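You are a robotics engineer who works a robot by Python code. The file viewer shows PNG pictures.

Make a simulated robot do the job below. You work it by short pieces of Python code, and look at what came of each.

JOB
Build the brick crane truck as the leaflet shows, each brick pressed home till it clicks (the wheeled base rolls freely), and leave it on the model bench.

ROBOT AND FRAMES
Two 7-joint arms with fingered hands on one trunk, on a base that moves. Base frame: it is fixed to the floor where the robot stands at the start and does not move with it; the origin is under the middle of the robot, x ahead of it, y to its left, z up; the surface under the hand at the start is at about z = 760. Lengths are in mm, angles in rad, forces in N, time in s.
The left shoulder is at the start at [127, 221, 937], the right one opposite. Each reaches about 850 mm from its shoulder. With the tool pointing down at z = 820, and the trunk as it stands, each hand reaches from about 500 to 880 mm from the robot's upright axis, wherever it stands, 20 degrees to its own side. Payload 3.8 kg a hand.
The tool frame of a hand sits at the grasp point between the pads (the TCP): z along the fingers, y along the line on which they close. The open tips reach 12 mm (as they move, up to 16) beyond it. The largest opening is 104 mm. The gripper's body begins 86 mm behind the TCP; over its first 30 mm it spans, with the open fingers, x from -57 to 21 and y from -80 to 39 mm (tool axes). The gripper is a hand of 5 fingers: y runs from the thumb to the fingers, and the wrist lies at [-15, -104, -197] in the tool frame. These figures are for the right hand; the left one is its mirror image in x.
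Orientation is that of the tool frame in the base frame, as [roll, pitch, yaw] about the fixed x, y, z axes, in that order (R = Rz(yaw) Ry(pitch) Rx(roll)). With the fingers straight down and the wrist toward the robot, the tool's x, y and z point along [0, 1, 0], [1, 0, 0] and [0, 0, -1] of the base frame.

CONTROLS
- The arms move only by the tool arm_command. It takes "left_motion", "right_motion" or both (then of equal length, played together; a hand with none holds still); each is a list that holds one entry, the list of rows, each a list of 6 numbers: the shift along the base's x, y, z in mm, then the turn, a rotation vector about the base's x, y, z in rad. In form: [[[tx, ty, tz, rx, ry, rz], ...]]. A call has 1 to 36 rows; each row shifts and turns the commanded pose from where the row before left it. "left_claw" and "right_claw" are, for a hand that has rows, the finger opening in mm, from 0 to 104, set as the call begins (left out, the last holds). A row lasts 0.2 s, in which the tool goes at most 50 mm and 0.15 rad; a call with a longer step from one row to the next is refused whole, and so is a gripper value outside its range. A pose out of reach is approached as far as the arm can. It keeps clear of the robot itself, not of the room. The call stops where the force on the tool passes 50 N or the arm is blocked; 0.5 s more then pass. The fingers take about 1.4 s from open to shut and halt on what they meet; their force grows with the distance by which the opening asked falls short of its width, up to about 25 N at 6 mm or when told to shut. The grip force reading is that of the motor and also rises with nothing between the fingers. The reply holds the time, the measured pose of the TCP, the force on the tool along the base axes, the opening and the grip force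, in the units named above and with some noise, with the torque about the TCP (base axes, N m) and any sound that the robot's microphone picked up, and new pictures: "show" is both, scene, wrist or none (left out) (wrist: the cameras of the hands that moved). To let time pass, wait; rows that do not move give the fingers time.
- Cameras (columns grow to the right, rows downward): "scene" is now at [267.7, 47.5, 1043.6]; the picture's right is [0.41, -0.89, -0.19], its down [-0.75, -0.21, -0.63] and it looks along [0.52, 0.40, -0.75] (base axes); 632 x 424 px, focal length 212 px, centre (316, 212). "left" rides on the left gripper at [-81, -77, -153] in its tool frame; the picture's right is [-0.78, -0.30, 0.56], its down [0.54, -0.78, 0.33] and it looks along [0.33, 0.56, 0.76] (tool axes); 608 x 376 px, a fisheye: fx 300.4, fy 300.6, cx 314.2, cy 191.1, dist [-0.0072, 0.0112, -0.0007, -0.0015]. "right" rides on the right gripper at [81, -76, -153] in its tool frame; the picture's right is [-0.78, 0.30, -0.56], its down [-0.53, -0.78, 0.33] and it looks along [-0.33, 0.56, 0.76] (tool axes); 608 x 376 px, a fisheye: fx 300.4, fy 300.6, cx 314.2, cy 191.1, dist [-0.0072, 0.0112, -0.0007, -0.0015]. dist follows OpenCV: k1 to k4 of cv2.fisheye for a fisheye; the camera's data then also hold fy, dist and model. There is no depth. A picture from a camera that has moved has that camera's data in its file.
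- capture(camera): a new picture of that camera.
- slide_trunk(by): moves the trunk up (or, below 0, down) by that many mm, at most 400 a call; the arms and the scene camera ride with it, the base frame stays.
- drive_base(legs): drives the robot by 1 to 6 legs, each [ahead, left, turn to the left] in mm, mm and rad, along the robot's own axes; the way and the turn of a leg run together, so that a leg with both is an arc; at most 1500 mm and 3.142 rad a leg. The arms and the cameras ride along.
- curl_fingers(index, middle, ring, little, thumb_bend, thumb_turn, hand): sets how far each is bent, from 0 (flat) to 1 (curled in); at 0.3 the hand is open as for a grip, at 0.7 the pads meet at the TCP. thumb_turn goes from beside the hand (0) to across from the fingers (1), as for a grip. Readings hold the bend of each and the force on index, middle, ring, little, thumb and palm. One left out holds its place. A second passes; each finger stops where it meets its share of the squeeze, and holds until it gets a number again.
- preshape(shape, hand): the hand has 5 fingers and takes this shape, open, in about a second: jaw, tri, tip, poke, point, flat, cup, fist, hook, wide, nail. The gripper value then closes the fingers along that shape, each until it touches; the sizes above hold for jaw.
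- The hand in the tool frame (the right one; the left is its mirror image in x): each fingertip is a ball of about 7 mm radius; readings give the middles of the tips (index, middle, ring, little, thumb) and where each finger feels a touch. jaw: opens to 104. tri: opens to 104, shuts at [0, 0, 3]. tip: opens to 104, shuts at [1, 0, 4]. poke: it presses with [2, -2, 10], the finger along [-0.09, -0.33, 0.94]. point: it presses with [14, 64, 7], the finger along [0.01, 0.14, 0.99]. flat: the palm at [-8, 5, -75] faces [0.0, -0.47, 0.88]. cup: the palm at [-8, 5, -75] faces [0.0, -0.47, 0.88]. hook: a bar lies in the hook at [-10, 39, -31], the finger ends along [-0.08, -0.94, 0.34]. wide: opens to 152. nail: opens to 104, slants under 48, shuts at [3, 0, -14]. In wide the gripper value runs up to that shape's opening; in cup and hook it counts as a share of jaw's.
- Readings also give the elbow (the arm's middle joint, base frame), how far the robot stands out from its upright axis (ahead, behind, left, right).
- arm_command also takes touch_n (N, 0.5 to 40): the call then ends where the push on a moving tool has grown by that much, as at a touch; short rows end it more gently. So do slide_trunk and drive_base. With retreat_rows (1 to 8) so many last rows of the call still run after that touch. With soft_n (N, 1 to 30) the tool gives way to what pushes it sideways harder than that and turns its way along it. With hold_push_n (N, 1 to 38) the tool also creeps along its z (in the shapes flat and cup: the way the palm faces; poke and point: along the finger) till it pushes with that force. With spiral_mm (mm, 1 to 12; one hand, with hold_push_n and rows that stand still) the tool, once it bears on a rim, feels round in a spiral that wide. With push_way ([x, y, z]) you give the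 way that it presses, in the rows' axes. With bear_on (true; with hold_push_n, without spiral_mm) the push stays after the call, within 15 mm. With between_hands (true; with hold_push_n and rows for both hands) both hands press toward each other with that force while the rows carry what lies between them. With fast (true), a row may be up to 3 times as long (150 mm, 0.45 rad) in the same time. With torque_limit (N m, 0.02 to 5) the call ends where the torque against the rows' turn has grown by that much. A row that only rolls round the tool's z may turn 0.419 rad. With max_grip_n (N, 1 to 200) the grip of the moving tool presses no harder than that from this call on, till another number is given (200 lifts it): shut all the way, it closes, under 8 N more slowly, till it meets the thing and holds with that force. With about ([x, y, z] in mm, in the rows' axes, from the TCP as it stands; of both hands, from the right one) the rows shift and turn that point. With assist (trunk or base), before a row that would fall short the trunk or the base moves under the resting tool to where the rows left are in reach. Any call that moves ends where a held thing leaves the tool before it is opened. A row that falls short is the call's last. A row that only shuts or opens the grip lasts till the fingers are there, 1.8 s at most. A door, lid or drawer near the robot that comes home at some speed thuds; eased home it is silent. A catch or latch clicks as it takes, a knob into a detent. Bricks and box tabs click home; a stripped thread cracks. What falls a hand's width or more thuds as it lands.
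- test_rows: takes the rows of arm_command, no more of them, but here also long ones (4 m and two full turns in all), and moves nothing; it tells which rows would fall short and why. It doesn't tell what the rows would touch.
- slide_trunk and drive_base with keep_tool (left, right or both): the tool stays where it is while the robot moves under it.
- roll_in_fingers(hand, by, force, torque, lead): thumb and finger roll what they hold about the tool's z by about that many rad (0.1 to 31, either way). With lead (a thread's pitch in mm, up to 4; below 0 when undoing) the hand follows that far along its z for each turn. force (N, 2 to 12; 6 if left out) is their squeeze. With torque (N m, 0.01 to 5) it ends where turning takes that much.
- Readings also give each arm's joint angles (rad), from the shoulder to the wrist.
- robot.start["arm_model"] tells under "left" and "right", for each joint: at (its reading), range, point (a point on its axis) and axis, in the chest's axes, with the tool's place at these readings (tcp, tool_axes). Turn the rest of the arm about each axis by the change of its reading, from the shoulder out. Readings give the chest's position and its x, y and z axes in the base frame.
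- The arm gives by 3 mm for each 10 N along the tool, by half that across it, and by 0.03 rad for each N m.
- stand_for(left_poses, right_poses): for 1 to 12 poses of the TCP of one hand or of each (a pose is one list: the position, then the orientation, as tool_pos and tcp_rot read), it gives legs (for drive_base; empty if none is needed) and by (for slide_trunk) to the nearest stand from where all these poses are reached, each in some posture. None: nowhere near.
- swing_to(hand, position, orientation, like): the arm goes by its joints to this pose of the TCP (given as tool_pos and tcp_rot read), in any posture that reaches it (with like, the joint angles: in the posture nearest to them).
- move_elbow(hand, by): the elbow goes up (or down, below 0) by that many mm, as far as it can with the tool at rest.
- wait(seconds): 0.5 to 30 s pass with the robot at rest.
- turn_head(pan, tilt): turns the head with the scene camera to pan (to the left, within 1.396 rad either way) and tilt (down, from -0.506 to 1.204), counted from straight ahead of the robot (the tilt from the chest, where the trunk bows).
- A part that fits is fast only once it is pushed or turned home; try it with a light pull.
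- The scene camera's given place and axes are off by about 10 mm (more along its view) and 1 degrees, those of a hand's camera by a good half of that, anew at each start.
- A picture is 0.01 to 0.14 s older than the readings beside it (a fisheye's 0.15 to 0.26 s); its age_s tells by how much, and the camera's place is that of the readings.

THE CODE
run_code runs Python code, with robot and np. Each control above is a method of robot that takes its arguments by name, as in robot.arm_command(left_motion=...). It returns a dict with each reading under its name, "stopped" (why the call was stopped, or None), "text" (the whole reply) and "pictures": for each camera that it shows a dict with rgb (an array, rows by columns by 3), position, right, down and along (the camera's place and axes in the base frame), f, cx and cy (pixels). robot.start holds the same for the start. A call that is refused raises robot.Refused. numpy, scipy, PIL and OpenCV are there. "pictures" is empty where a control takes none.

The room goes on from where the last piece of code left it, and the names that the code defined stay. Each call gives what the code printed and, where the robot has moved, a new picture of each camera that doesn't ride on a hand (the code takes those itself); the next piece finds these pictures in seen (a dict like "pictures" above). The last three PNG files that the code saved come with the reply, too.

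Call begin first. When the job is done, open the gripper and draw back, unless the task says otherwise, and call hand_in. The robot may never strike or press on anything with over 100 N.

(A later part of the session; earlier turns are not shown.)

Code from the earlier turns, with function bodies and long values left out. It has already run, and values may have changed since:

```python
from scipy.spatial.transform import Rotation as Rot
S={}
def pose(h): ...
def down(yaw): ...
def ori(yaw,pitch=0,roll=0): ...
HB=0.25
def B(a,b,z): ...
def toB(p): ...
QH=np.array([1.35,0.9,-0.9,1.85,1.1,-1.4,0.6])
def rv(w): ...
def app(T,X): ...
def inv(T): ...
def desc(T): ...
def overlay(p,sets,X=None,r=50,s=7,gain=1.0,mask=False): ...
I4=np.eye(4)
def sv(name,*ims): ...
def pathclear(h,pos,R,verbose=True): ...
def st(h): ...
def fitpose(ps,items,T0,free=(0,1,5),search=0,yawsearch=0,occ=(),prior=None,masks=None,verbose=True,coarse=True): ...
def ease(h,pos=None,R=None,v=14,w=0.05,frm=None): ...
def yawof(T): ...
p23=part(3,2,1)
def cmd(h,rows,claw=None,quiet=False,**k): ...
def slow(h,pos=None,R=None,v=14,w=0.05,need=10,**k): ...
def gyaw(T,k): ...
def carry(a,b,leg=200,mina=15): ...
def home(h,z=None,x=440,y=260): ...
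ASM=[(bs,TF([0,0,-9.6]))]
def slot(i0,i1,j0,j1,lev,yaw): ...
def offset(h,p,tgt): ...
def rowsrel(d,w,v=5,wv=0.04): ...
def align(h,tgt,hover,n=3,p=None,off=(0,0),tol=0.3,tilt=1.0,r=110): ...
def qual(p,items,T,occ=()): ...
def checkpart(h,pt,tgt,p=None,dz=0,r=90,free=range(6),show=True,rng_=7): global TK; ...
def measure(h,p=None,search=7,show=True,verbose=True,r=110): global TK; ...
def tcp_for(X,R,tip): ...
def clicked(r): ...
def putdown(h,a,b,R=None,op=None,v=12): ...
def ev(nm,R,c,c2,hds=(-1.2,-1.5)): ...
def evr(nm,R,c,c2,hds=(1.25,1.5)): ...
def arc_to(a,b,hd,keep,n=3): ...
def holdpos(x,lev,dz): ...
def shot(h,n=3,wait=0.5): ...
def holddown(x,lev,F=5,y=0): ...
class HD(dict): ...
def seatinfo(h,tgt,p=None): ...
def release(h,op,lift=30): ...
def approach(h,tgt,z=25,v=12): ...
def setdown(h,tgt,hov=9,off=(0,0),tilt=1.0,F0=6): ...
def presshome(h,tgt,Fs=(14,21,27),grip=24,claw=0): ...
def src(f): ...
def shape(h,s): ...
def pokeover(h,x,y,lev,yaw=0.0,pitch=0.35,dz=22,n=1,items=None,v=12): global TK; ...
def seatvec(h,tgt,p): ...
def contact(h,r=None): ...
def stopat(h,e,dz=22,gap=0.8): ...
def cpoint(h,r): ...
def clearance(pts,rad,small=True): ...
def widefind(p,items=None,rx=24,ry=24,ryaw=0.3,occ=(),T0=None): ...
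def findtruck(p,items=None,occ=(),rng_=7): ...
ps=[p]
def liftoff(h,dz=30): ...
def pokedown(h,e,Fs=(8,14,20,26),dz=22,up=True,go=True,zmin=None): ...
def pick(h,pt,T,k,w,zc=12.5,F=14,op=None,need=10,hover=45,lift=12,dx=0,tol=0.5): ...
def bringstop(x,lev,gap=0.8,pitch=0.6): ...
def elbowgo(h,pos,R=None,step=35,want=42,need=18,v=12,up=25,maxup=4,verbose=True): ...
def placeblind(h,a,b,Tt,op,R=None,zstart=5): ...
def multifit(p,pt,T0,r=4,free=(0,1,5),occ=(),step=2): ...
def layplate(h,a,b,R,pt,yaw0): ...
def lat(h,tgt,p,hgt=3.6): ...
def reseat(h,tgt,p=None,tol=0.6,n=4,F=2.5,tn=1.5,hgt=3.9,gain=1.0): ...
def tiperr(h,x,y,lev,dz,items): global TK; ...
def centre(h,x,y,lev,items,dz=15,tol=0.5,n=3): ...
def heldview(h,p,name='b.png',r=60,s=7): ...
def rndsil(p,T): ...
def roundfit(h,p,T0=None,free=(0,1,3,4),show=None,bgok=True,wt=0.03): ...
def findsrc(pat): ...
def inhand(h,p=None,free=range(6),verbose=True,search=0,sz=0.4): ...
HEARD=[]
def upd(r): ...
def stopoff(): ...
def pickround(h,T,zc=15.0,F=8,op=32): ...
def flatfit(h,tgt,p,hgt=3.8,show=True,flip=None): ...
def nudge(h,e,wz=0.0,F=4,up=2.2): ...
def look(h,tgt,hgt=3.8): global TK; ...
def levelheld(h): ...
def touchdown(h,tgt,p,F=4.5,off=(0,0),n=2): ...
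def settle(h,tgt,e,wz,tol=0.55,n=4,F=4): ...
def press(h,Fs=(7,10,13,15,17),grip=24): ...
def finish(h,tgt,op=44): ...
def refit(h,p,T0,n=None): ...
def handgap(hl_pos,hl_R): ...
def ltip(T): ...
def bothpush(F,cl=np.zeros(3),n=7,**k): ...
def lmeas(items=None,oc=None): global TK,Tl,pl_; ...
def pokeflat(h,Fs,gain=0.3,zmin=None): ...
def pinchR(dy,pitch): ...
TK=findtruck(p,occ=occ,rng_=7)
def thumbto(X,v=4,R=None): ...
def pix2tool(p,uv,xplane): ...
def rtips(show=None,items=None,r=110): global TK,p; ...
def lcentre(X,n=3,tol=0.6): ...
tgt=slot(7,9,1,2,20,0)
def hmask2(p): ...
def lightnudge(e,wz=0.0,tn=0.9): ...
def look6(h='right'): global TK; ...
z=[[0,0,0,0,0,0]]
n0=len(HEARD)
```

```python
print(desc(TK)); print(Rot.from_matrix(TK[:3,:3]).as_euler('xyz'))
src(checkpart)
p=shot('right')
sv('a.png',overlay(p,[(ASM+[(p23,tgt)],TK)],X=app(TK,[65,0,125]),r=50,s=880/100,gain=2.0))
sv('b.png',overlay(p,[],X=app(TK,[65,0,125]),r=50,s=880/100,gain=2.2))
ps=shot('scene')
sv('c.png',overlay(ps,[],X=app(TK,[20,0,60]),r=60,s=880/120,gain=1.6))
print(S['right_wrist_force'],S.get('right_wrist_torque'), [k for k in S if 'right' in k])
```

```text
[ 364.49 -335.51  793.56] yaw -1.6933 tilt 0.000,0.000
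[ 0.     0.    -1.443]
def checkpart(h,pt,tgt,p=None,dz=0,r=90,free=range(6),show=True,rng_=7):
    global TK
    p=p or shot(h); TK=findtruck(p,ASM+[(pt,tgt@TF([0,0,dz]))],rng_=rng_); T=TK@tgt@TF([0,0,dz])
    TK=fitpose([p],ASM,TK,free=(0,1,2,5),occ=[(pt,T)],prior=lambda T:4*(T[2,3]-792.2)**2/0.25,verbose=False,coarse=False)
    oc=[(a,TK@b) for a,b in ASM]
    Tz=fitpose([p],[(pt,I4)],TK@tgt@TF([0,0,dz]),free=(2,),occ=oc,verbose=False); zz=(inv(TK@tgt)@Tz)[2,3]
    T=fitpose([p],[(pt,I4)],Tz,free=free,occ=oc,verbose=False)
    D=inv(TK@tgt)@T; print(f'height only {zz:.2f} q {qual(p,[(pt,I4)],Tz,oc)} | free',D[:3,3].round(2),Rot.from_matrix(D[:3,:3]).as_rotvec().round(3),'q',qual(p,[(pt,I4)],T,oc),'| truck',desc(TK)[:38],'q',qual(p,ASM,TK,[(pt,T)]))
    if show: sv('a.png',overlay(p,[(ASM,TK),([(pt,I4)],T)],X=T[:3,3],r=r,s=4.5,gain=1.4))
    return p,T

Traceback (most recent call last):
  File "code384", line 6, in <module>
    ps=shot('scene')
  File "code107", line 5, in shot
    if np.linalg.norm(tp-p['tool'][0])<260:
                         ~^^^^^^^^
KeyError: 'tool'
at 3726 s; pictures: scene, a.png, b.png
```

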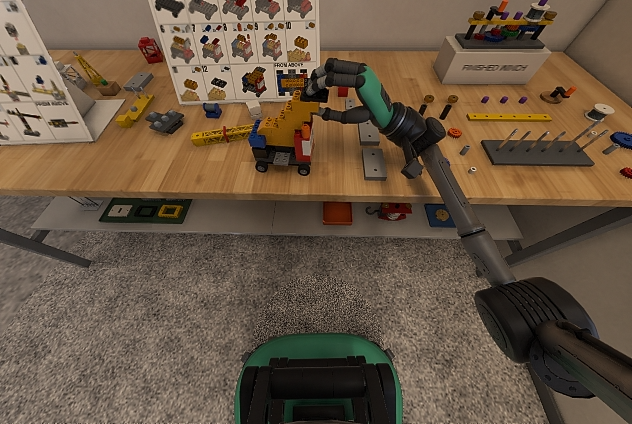

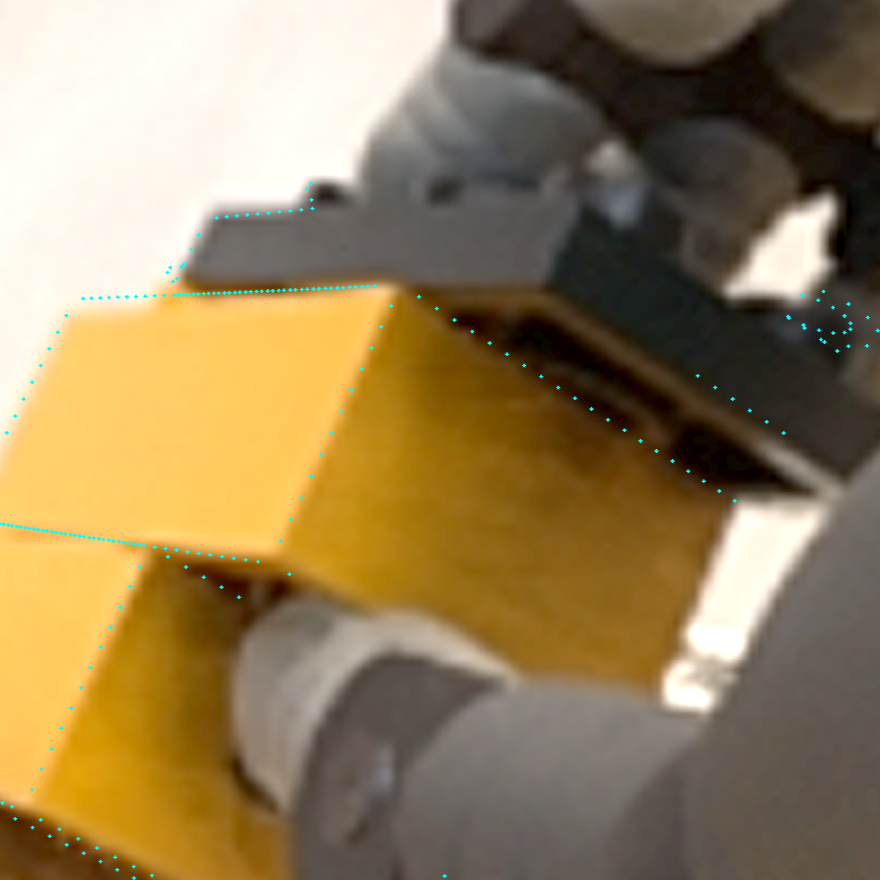

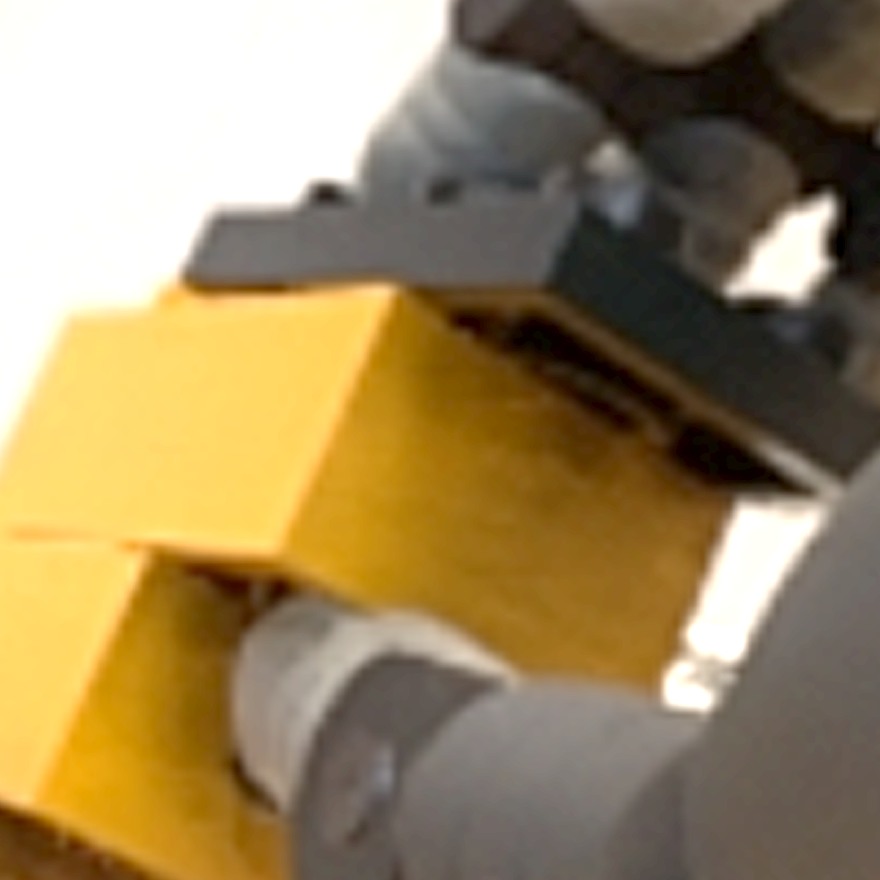

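```python
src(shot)
print(HEARD[-4:])
r=upd(robot.wait(seconds=0.6)); print(r['text'])
p=shot('right')
T6=fitpose([p],ASM,TK,free=range(6),occ=[(p23,TK@tgt)],verbose=False)
print(desc(T6),qual(p,ASM,T6,[(p23,T6@tgt)]))
oc=[(a,T6@b) for a,b in ASM]
Tz=fitpose([p],[(p23,I4)],T6@tgt,free=(2,),occ=oc,verbose=False); print((inv(T6@tgt)@Tz)[2,3])
Tf=fitpose([p],[(p23,I4)],Tz,free=(2,3,4),occ=oc,verbose=False); D=inv(T6@tgt)@Tf; print(D[:3,3].round(2),Rot.from_matrix(D[:3,:3]).as_rotvec().round(3))
sv('a.png',overlay(p,[(ASM,T6),([(p23,I4)],Tf)],X=app(T6,[55,0,105]),r=90,s=880/180,gain=1.6))
```

```text
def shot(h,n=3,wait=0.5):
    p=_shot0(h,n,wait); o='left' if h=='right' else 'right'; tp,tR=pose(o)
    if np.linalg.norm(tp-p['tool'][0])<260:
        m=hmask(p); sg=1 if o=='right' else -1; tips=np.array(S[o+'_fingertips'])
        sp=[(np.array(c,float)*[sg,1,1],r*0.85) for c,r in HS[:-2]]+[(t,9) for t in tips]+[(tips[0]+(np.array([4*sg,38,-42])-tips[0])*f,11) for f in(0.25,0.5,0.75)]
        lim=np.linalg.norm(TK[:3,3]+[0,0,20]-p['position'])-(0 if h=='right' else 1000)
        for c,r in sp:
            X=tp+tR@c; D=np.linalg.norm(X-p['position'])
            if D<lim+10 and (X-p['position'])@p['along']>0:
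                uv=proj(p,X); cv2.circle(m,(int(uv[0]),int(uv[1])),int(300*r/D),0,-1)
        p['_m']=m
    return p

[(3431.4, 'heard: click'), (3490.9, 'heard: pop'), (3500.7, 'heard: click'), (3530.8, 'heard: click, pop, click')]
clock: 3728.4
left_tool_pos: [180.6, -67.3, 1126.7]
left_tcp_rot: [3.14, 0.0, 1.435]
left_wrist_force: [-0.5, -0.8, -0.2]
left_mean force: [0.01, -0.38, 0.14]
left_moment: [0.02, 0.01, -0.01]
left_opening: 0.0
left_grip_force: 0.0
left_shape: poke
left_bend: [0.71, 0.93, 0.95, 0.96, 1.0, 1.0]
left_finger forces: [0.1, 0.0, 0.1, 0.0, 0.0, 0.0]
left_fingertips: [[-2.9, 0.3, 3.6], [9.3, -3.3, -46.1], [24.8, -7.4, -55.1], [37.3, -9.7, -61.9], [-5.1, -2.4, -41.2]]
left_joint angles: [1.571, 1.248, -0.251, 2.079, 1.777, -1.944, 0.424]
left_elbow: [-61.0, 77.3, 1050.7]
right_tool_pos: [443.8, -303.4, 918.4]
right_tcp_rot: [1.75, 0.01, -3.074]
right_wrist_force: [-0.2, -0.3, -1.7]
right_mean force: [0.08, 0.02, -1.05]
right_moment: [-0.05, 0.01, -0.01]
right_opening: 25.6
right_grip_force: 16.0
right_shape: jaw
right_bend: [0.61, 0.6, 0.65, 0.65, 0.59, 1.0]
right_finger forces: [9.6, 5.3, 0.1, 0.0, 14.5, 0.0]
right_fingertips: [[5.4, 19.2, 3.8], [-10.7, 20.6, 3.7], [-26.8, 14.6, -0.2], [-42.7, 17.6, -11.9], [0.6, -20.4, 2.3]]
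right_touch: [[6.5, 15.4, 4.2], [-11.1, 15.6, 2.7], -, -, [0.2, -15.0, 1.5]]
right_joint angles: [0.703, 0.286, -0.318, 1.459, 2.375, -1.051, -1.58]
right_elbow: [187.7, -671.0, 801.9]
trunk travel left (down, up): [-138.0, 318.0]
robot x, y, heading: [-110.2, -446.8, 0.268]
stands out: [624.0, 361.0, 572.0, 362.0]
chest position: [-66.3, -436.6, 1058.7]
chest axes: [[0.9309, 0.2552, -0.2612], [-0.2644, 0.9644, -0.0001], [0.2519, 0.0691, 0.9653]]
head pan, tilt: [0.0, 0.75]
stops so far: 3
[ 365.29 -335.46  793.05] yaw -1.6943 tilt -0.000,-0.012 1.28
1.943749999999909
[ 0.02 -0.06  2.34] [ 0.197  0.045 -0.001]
at 3729 s; pictures: scene, a.png
```

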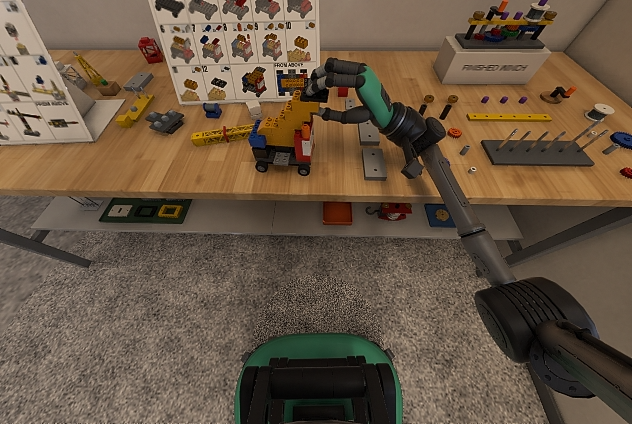

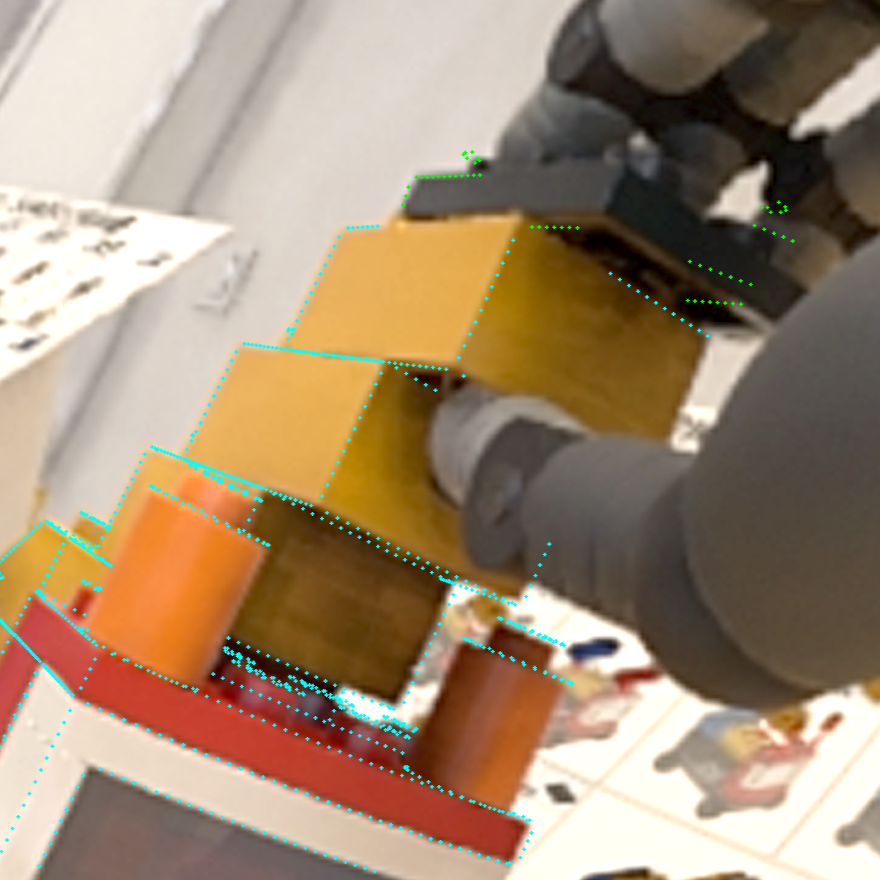

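```python
n0=len(HEARD)
r=cmd('right',[[0,0,-0.5,0,0,0],[0,0,-0.5,0,0,0]]+z*3,quiet=True)
print(S['right_opening'],S['right_finger forces'],S['right_mean force'],S['right_grip_force'])
if len(HEARD)==n0:
  for g in (18,20):
    r=cmd('right',z*4,claw=12,quiet=True,max_grip_n=g)
    print(g,S['right_opening'],S['right_finger forces'],S['right_mean force'],S['right_grip_force'])
    if len(HEARD)>n0: break
rtips('a.png',r=80)
```

```text
25.6 [10.5, 4.8, 0.0, 0.0, 15.0, 0.0] [-0.13, 0.03, -1.42] 15.6
18 24.0 [11.1, 5.4, 0.1, 0.0, 16.4, 0.0] [-0.12, 0.03, -1.57] 18.2
20 24.0 [12.2, 6.0, 0.0, 0.1, 18.2, 0.0] [-0.1, 0.15, -1.73] 19.9
  >>> heard: click 3739.8
  thumb [ 71.   -1.7 105.8] index [ 61.6  -5.8 141.6] middle [ 62.6  10.2 142.7] ring [ 68.  25. 140.] [ 365.17 -334.8   792.9 ] yaw -1.6933  q 1.26 open 24.0
at 3740 s; pictures: scene, a.png
```

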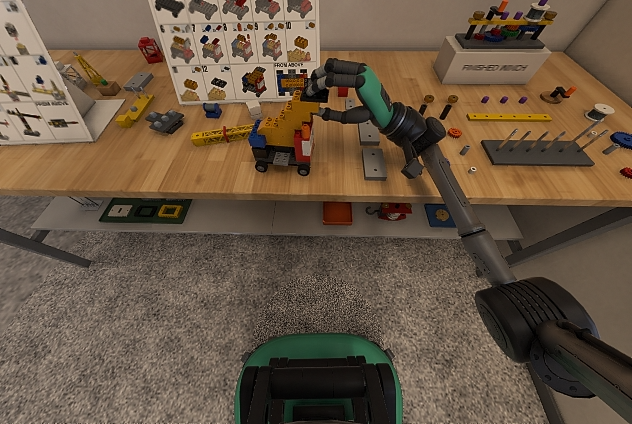

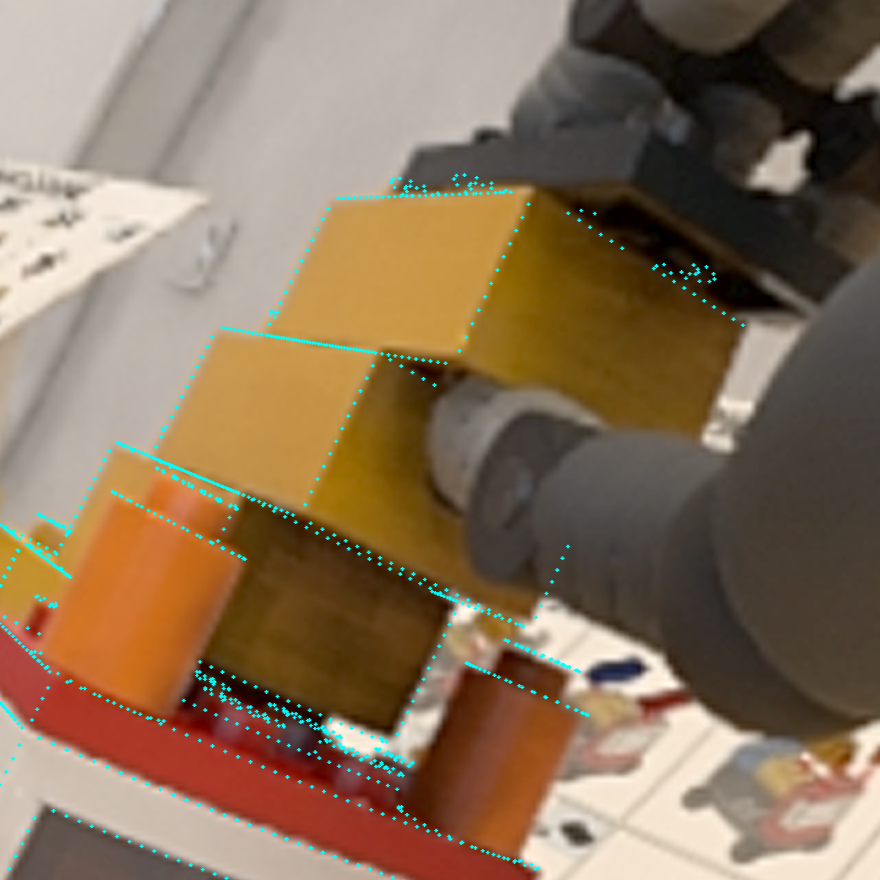

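```python
n0=len(HEARD)
for g in (14,9,5,2):
    r=cmd('right',z*3,claw=12,quiet=True,max_grip_n=g)
    print(g,S['right_opening'],S['right_finger forces'],S['right_mean force'],S['right_grip_force'])
ASM.append((p23,tgt)); occ=[]
r=cmd('right',z*5,claw=42,quiet=True)
rtips('a.png',r=80)
print(S['right_finger forces'],S['right_wrist_force'],HEARD[n0:])
```

```text
14 24.9 [9.2, 4.3, 0.1, 0.0, 13.6, 0.1] [-0.04, -0.24, -1.9] 14.3
9 24.9 [5.5, 2.5, 0.0, 0.0, 8.9, 0.0] [-0.14, 0.19, -1.59] 8.9
5 24.9 [3.5, 1.3, 0.1, 0.0, 4.9, 0.0] [-0.06, -0.05, -1.32] 4.9
2 25.5 [1.5, 0.8, 0.0, 0.1, 2.2, 0.0] [-0.09, 0.57, -1.01] 2.0
  thumb [73.7 -1.5 96.6] index [ 62.5  -7.4 153.3] middle [ 62.8   8.9 153.2] ring [ 67.  25. 155.] [ 365.69 -333.19  792.59] yaw -1.6948  q 1.27 open 40.1
[0.0, 0.0, 0.1, 0.1, 0.0, 0.0] [0.6, 0.3, 0.1] []
at 3749 s; pictures: scene, a.png
```

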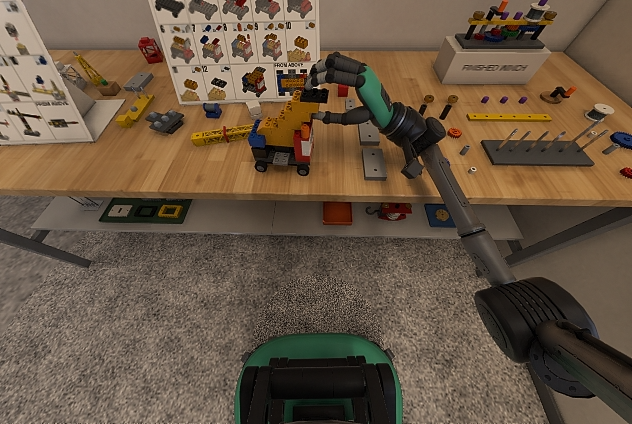

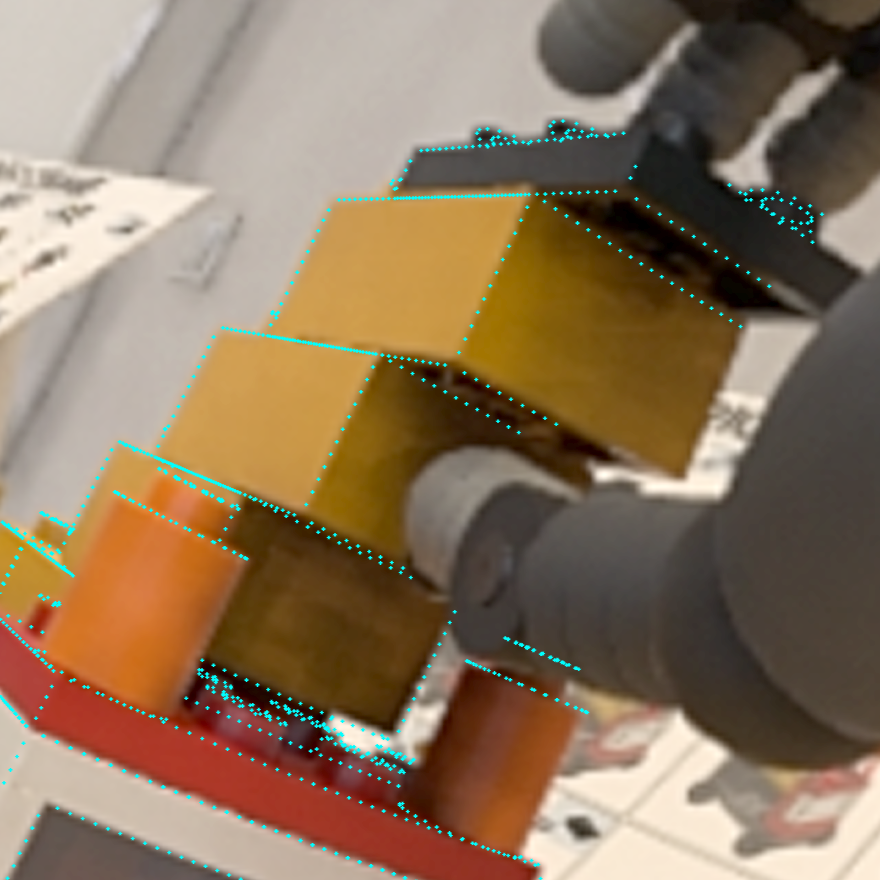

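```python
n0=len(HEARD)
r=thumbto([105,-1.5,96],v=3)
r=thumbto([135,-1.5,98],v=5)
rtips('a.png',r=90)
p=shot('right')
sv('b.png',overlay(p,[],X=app(TK,[55,0,105]),r=70,s=880/140,gain=1.3))
print(HEARD[n0:])
```

```text
thumb [73.7 -1.6 96.6] index [ 62.5  -7.5 153.3] middle [ 62.8   8.9 153.2] ring [ 67.  25. 155.] [ 365.7  -333.19  792.6 ] yaw -1.6947  q 1.27 open 40.1
  thumb [105.3  -1.2  94.5] index [ 94.2  -7.1 151.2] middle [ 94.5   9.2 151. ] ring [ 99.  25. 153.] [ 365.82 -330.93  792.14] yaw -1.6961  q 1.33 open 40.1
  thumb [133.8  -1.4  98.5] index [122.7  -7.3 155.2] middle [123.   9. 155.] ring [128.  25. 157.] [ 366.88 -333.19  792.86] yaw -1.6973  q 1.36 open 40.1
[]
at 3756 s; pictures: scene, a.png, b.png
```

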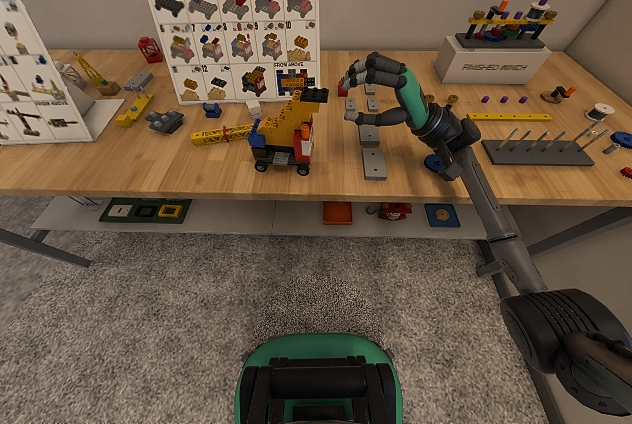

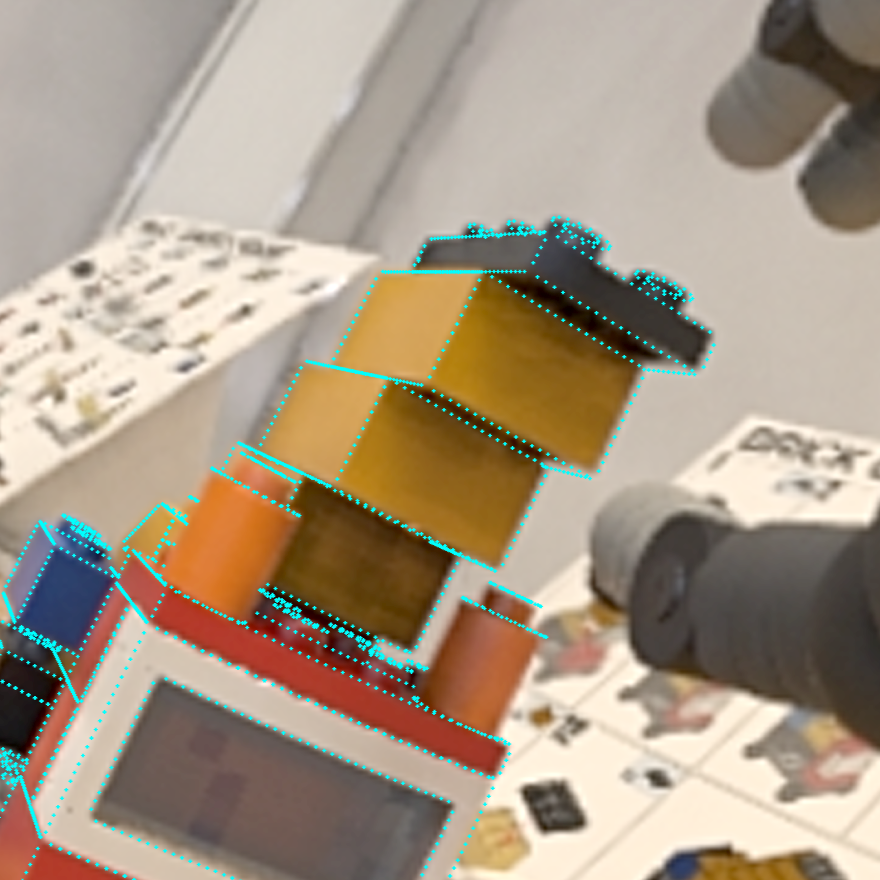

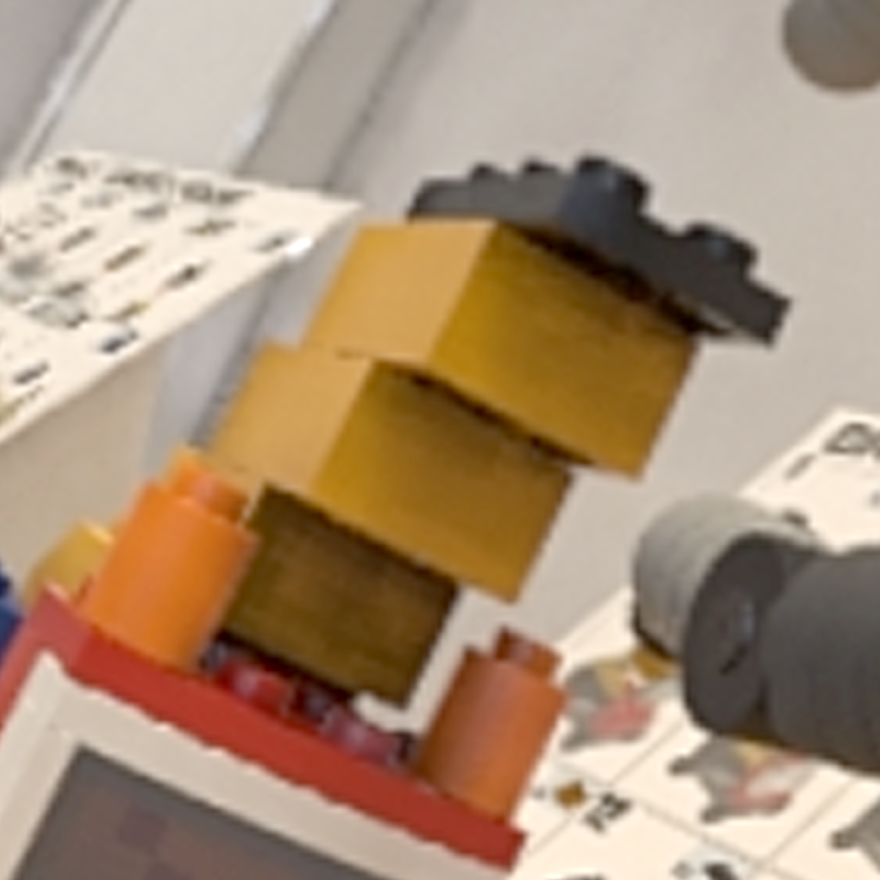

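```python
n0=len(HEARD)
print(toB(pose('right')[0]))
r=thumbto([160,-1.5,110],v=6)
slow('right',B(320,-520,1010))
R0=pose('right')[1]; R1=down(HB+0.3); wv=Rot.from_matrix(R1@R0.T).as_rotvec(); p0=pose('right')[0]; p1=B(260,-620,1080)
for t in (1/3,2/3,1):
    slow('right',p0+t*(p1-p0),rv(wv*t)@R0); st('right')
print(HEARD[n0:])
```

```text
[ 348.555 -463.132  921.4  ]
  thumb [134.4  -1.6  98.5] index [123.2  -7.6 155.2] middle [123.5   8.7 155.1] ring [128.  25. 157.] [ 367.11 -332.68  792.82] yaw -1.6966  q 1.34 open 40.1
right [ 300.22 -553.38 1033.5 ] yaw 0.8131 tilt 0.286,-0.923 clear (220, 23) F [0.9, -1.1, -0.1] open 40.1 grip 0.0 q [ 0.52  1.12 -0.02  2.11  2.22 -0.62 -0.64]
right [ 280.84 -588.48 1058.8 ] yaw 0.5604 tilt 0.188,-0.447 clear (292, 35) F [0.3, -0.3, 0.5] open 40.1 grip 0.0 q [ 1.04  1.37 -0.26  2.2   1.7  -0.97  0.28]
right [ 257.51 -617.61 1079.6 ] yaw 0.3042 tilt 0.004,0.005 clear (265, 5) F [-0.1, -0.5, 0.3] open 40.1 grip 0.0 q [ 1.68  1.03 -0.63  2.05  1.46 -1.82  0.6 ]
[]
at 3771 s; pictures: scene
```

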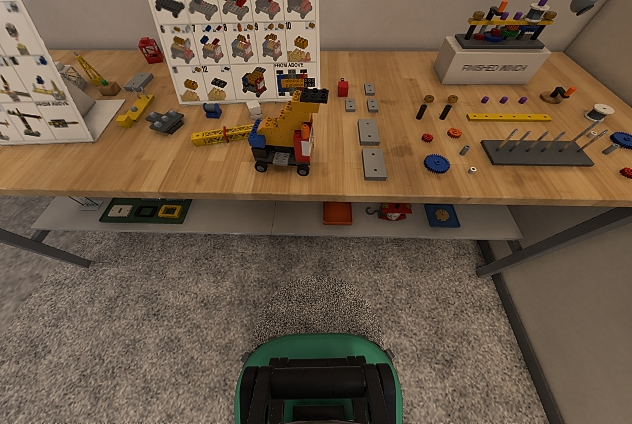

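```python
import types,inspect
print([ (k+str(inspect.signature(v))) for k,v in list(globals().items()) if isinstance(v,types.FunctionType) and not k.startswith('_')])
for part,T in ASM: print({k:v for k,v in part.items() if isinstance(v,(str,int,float,tuple))}, T[:3,3].round(1), round(yawof(T),2))
```

```text
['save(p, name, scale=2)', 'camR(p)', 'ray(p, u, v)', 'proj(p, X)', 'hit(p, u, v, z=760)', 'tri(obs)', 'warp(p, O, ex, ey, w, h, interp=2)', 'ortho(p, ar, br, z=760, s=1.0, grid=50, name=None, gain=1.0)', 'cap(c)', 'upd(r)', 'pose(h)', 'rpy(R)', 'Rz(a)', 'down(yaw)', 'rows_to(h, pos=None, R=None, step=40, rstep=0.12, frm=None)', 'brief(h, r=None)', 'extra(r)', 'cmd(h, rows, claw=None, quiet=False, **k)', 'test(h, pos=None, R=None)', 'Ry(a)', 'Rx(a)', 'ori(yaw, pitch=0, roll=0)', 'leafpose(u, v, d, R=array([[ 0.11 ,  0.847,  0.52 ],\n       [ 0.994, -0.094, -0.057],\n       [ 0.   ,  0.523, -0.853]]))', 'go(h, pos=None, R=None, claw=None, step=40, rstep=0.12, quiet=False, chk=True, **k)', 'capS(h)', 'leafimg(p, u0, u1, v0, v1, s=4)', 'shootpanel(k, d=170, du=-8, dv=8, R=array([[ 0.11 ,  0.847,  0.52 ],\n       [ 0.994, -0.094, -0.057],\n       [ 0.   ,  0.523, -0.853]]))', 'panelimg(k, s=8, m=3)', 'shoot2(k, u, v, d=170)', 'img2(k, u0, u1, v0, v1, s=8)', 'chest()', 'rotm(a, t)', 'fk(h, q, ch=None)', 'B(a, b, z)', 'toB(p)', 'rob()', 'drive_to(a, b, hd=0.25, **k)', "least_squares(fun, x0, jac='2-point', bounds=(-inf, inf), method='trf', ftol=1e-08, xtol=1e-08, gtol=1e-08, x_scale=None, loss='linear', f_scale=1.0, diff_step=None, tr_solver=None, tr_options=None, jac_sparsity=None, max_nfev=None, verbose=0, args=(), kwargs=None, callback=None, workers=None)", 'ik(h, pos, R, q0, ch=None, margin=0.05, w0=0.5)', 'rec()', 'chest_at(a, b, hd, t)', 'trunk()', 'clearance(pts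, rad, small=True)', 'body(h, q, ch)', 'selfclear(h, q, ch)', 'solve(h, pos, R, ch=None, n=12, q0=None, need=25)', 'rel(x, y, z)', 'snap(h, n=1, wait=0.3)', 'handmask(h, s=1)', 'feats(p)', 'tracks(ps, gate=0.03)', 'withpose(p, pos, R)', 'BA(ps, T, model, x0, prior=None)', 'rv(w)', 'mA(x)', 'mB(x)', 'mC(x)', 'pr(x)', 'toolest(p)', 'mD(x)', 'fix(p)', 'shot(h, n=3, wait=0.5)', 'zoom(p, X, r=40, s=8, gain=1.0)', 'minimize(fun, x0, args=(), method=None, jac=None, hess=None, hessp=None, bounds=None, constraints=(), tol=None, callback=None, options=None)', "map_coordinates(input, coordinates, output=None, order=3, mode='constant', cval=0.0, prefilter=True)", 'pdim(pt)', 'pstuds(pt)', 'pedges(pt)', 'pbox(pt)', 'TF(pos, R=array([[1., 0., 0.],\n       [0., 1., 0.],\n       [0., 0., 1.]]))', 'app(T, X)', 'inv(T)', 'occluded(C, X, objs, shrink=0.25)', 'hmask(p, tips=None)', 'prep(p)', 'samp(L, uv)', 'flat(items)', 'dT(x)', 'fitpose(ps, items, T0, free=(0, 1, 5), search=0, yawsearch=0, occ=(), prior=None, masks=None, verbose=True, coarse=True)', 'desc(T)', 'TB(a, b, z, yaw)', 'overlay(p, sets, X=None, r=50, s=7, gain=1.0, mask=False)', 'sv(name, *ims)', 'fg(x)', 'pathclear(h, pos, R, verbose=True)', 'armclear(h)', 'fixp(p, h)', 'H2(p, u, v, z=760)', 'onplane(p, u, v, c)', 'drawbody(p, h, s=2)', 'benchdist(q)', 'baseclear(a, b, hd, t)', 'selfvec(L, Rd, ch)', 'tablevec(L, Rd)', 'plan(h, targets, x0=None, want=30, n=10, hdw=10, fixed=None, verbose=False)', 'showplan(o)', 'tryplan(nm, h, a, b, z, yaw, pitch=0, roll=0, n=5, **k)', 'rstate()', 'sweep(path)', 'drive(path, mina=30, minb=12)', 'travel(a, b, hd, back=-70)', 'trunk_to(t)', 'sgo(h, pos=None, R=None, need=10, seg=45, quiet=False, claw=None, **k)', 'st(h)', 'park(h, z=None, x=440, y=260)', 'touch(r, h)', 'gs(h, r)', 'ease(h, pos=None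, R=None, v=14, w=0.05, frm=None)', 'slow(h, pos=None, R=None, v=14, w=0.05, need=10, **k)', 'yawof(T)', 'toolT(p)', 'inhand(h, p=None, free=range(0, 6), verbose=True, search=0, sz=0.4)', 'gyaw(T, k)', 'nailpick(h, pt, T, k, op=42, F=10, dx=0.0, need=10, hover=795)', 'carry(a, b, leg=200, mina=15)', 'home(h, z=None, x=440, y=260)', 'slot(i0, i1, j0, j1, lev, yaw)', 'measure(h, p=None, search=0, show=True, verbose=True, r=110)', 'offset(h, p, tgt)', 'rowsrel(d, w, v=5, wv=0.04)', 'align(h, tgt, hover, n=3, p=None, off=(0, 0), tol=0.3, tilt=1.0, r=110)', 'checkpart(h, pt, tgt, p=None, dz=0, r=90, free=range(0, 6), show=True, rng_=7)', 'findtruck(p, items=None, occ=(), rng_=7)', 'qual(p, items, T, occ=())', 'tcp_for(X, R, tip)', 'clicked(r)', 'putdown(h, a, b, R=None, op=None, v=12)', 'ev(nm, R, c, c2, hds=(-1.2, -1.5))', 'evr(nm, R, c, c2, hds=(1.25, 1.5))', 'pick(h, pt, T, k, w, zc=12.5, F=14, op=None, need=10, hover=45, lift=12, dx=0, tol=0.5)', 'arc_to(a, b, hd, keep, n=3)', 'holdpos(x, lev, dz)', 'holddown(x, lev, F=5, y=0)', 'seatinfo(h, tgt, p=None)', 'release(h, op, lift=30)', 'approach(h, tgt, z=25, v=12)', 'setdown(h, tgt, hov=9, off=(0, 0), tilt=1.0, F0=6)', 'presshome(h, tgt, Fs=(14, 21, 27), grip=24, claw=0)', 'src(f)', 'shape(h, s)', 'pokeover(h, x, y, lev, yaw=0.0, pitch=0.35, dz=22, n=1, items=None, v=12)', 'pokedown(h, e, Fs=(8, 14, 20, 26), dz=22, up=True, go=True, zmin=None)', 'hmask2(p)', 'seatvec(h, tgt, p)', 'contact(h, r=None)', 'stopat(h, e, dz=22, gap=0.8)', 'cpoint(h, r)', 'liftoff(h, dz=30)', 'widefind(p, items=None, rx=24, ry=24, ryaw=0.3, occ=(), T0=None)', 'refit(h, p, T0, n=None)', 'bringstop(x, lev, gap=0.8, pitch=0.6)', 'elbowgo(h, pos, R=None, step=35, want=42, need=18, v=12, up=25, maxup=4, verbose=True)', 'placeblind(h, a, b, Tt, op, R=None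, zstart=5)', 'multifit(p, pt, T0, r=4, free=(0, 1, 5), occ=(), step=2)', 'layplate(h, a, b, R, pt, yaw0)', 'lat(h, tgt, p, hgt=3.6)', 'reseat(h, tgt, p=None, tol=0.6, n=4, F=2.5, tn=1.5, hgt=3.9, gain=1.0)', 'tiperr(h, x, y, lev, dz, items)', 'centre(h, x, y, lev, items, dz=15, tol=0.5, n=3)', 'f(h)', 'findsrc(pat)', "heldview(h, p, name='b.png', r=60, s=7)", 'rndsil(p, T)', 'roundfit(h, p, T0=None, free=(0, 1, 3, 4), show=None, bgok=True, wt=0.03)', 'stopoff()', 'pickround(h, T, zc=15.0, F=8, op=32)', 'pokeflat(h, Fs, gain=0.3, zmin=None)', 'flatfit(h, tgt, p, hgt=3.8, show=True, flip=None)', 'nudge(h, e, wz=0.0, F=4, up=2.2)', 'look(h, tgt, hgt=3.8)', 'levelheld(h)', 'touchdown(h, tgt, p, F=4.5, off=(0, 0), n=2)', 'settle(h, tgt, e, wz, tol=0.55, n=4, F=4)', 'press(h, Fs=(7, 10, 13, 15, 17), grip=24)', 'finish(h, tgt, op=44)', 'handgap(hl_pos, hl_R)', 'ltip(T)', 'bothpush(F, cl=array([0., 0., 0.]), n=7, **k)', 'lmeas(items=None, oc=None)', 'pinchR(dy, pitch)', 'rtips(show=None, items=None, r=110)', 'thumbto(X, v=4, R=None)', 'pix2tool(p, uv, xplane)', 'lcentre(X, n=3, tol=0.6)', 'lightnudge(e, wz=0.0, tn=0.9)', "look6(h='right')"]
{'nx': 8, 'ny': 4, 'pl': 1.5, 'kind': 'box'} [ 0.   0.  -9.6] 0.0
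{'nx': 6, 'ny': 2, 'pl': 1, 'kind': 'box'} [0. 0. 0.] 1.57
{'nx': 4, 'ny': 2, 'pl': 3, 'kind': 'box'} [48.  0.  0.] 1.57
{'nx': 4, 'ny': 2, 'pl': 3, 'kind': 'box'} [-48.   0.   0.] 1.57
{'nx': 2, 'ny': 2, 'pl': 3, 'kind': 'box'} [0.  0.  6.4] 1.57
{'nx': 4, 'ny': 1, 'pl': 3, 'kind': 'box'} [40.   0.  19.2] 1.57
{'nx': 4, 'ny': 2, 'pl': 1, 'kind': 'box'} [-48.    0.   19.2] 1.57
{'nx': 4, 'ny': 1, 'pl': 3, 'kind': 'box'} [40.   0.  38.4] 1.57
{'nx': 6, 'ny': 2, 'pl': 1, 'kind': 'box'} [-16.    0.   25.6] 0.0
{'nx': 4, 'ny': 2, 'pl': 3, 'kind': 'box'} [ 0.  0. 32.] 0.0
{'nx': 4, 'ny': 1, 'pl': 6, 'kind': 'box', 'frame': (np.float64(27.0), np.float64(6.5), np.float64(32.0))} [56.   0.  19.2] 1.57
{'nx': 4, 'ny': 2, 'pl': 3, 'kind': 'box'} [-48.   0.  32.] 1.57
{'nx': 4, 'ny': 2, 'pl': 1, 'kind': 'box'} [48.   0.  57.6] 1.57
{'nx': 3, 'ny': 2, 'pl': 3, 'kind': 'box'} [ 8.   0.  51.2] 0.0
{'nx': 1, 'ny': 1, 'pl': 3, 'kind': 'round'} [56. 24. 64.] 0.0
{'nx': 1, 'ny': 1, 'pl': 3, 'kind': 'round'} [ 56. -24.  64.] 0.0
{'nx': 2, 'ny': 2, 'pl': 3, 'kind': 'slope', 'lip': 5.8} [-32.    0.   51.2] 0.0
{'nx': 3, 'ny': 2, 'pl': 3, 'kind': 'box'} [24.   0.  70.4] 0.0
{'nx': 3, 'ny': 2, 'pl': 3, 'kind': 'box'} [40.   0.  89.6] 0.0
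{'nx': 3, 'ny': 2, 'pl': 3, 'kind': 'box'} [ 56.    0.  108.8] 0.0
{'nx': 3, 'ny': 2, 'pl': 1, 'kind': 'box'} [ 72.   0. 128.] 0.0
at 3771 s; pictures: none, as the robot has not moved
```

```python
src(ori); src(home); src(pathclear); print(QH)
for pos,R in [(B(280,-470,900),ori(HB+0.2,0.7)),(B(290,-480,880),ori(HB+0.3,0.9)),(B(300,-480,900),ori(HB+0.5,0.6))]:
    print(pathclear('right',pos,R), robot.test_rows(right_motion=[ease('right',pos,R)])['text'].split('\n')[0][:150])
```

```text
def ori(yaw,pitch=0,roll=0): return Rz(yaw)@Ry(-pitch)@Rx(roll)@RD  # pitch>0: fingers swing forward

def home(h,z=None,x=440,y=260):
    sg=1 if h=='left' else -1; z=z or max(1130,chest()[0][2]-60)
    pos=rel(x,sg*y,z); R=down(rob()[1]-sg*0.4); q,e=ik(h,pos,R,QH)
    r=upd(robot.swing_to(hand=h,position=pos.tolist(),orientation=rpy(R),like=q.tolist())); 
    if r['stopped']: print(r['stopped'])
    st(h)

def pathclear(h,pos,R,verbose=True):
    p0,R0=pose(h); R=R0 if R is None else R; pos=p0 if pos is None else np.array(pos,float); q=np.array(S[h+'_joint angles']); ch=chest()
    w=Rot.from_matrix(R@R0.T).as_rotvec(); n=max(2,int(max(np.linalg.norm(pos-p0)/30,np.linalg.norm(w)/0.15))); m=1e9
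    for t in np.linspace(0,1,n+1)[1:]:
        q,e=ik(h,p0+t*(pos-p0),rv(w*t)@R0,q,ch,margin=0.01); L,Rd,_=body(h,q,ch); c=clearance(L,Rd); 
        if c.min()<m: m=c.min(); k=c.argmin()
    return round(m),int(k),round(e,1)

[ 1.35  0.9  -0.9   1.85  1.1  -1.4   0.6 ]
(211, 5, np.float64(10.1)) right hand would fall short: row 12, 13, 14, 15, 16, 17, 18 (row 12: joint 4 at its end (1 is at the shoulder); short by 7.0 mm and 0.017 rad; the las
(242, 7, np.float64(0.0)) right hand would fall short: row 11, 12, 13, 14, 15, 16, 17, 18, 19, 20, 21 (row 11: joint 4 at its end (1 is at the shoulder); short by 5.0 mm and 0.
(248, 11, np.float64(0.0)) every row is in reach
at 3771 s; pictures: scene
```

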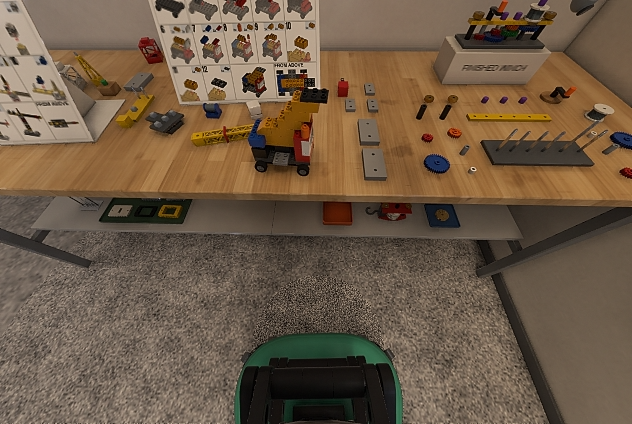

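```python
slow('right',B(290,-490,905),ori(HB+0.5,0.6),touch_n=3); st('right')
p=shot('right'); TK=findtruck(p,items=ASM,rng_=7); print(desc(TK),qual(p,ASM,TK))
sv('a.png',overlay(p,[(ASM,TK)],X=app(TK,[15,0,55]),r=115,s=880/230,gain=1.3))
sv('b.png',overlay(p,[],X=app(TK,[15,0,55]),r=115,s=880/230,gain=1.3))
sv('c.png',overlay(p,[],X=app(TK,[45,0,100]),r=60,s=880/120,gain=1.2))
```

```text
right [ 290.04 -491.02  903.1 ] yaw 0.4951 tilt 0.004,-0.603 clear (262, 13) F [-0.2, -0.4, 0.0] open 40.1 grip 0.0 q [ 0.93  1.17 -0.81  2.48  0.37 -0.84  0.98]
[ 365.97 -331.56  792.49] yaw -1.6934 tilt 0.000,0.000 1.34
at 3781 s; pictures: scene, a.png, b.png, c.png
```

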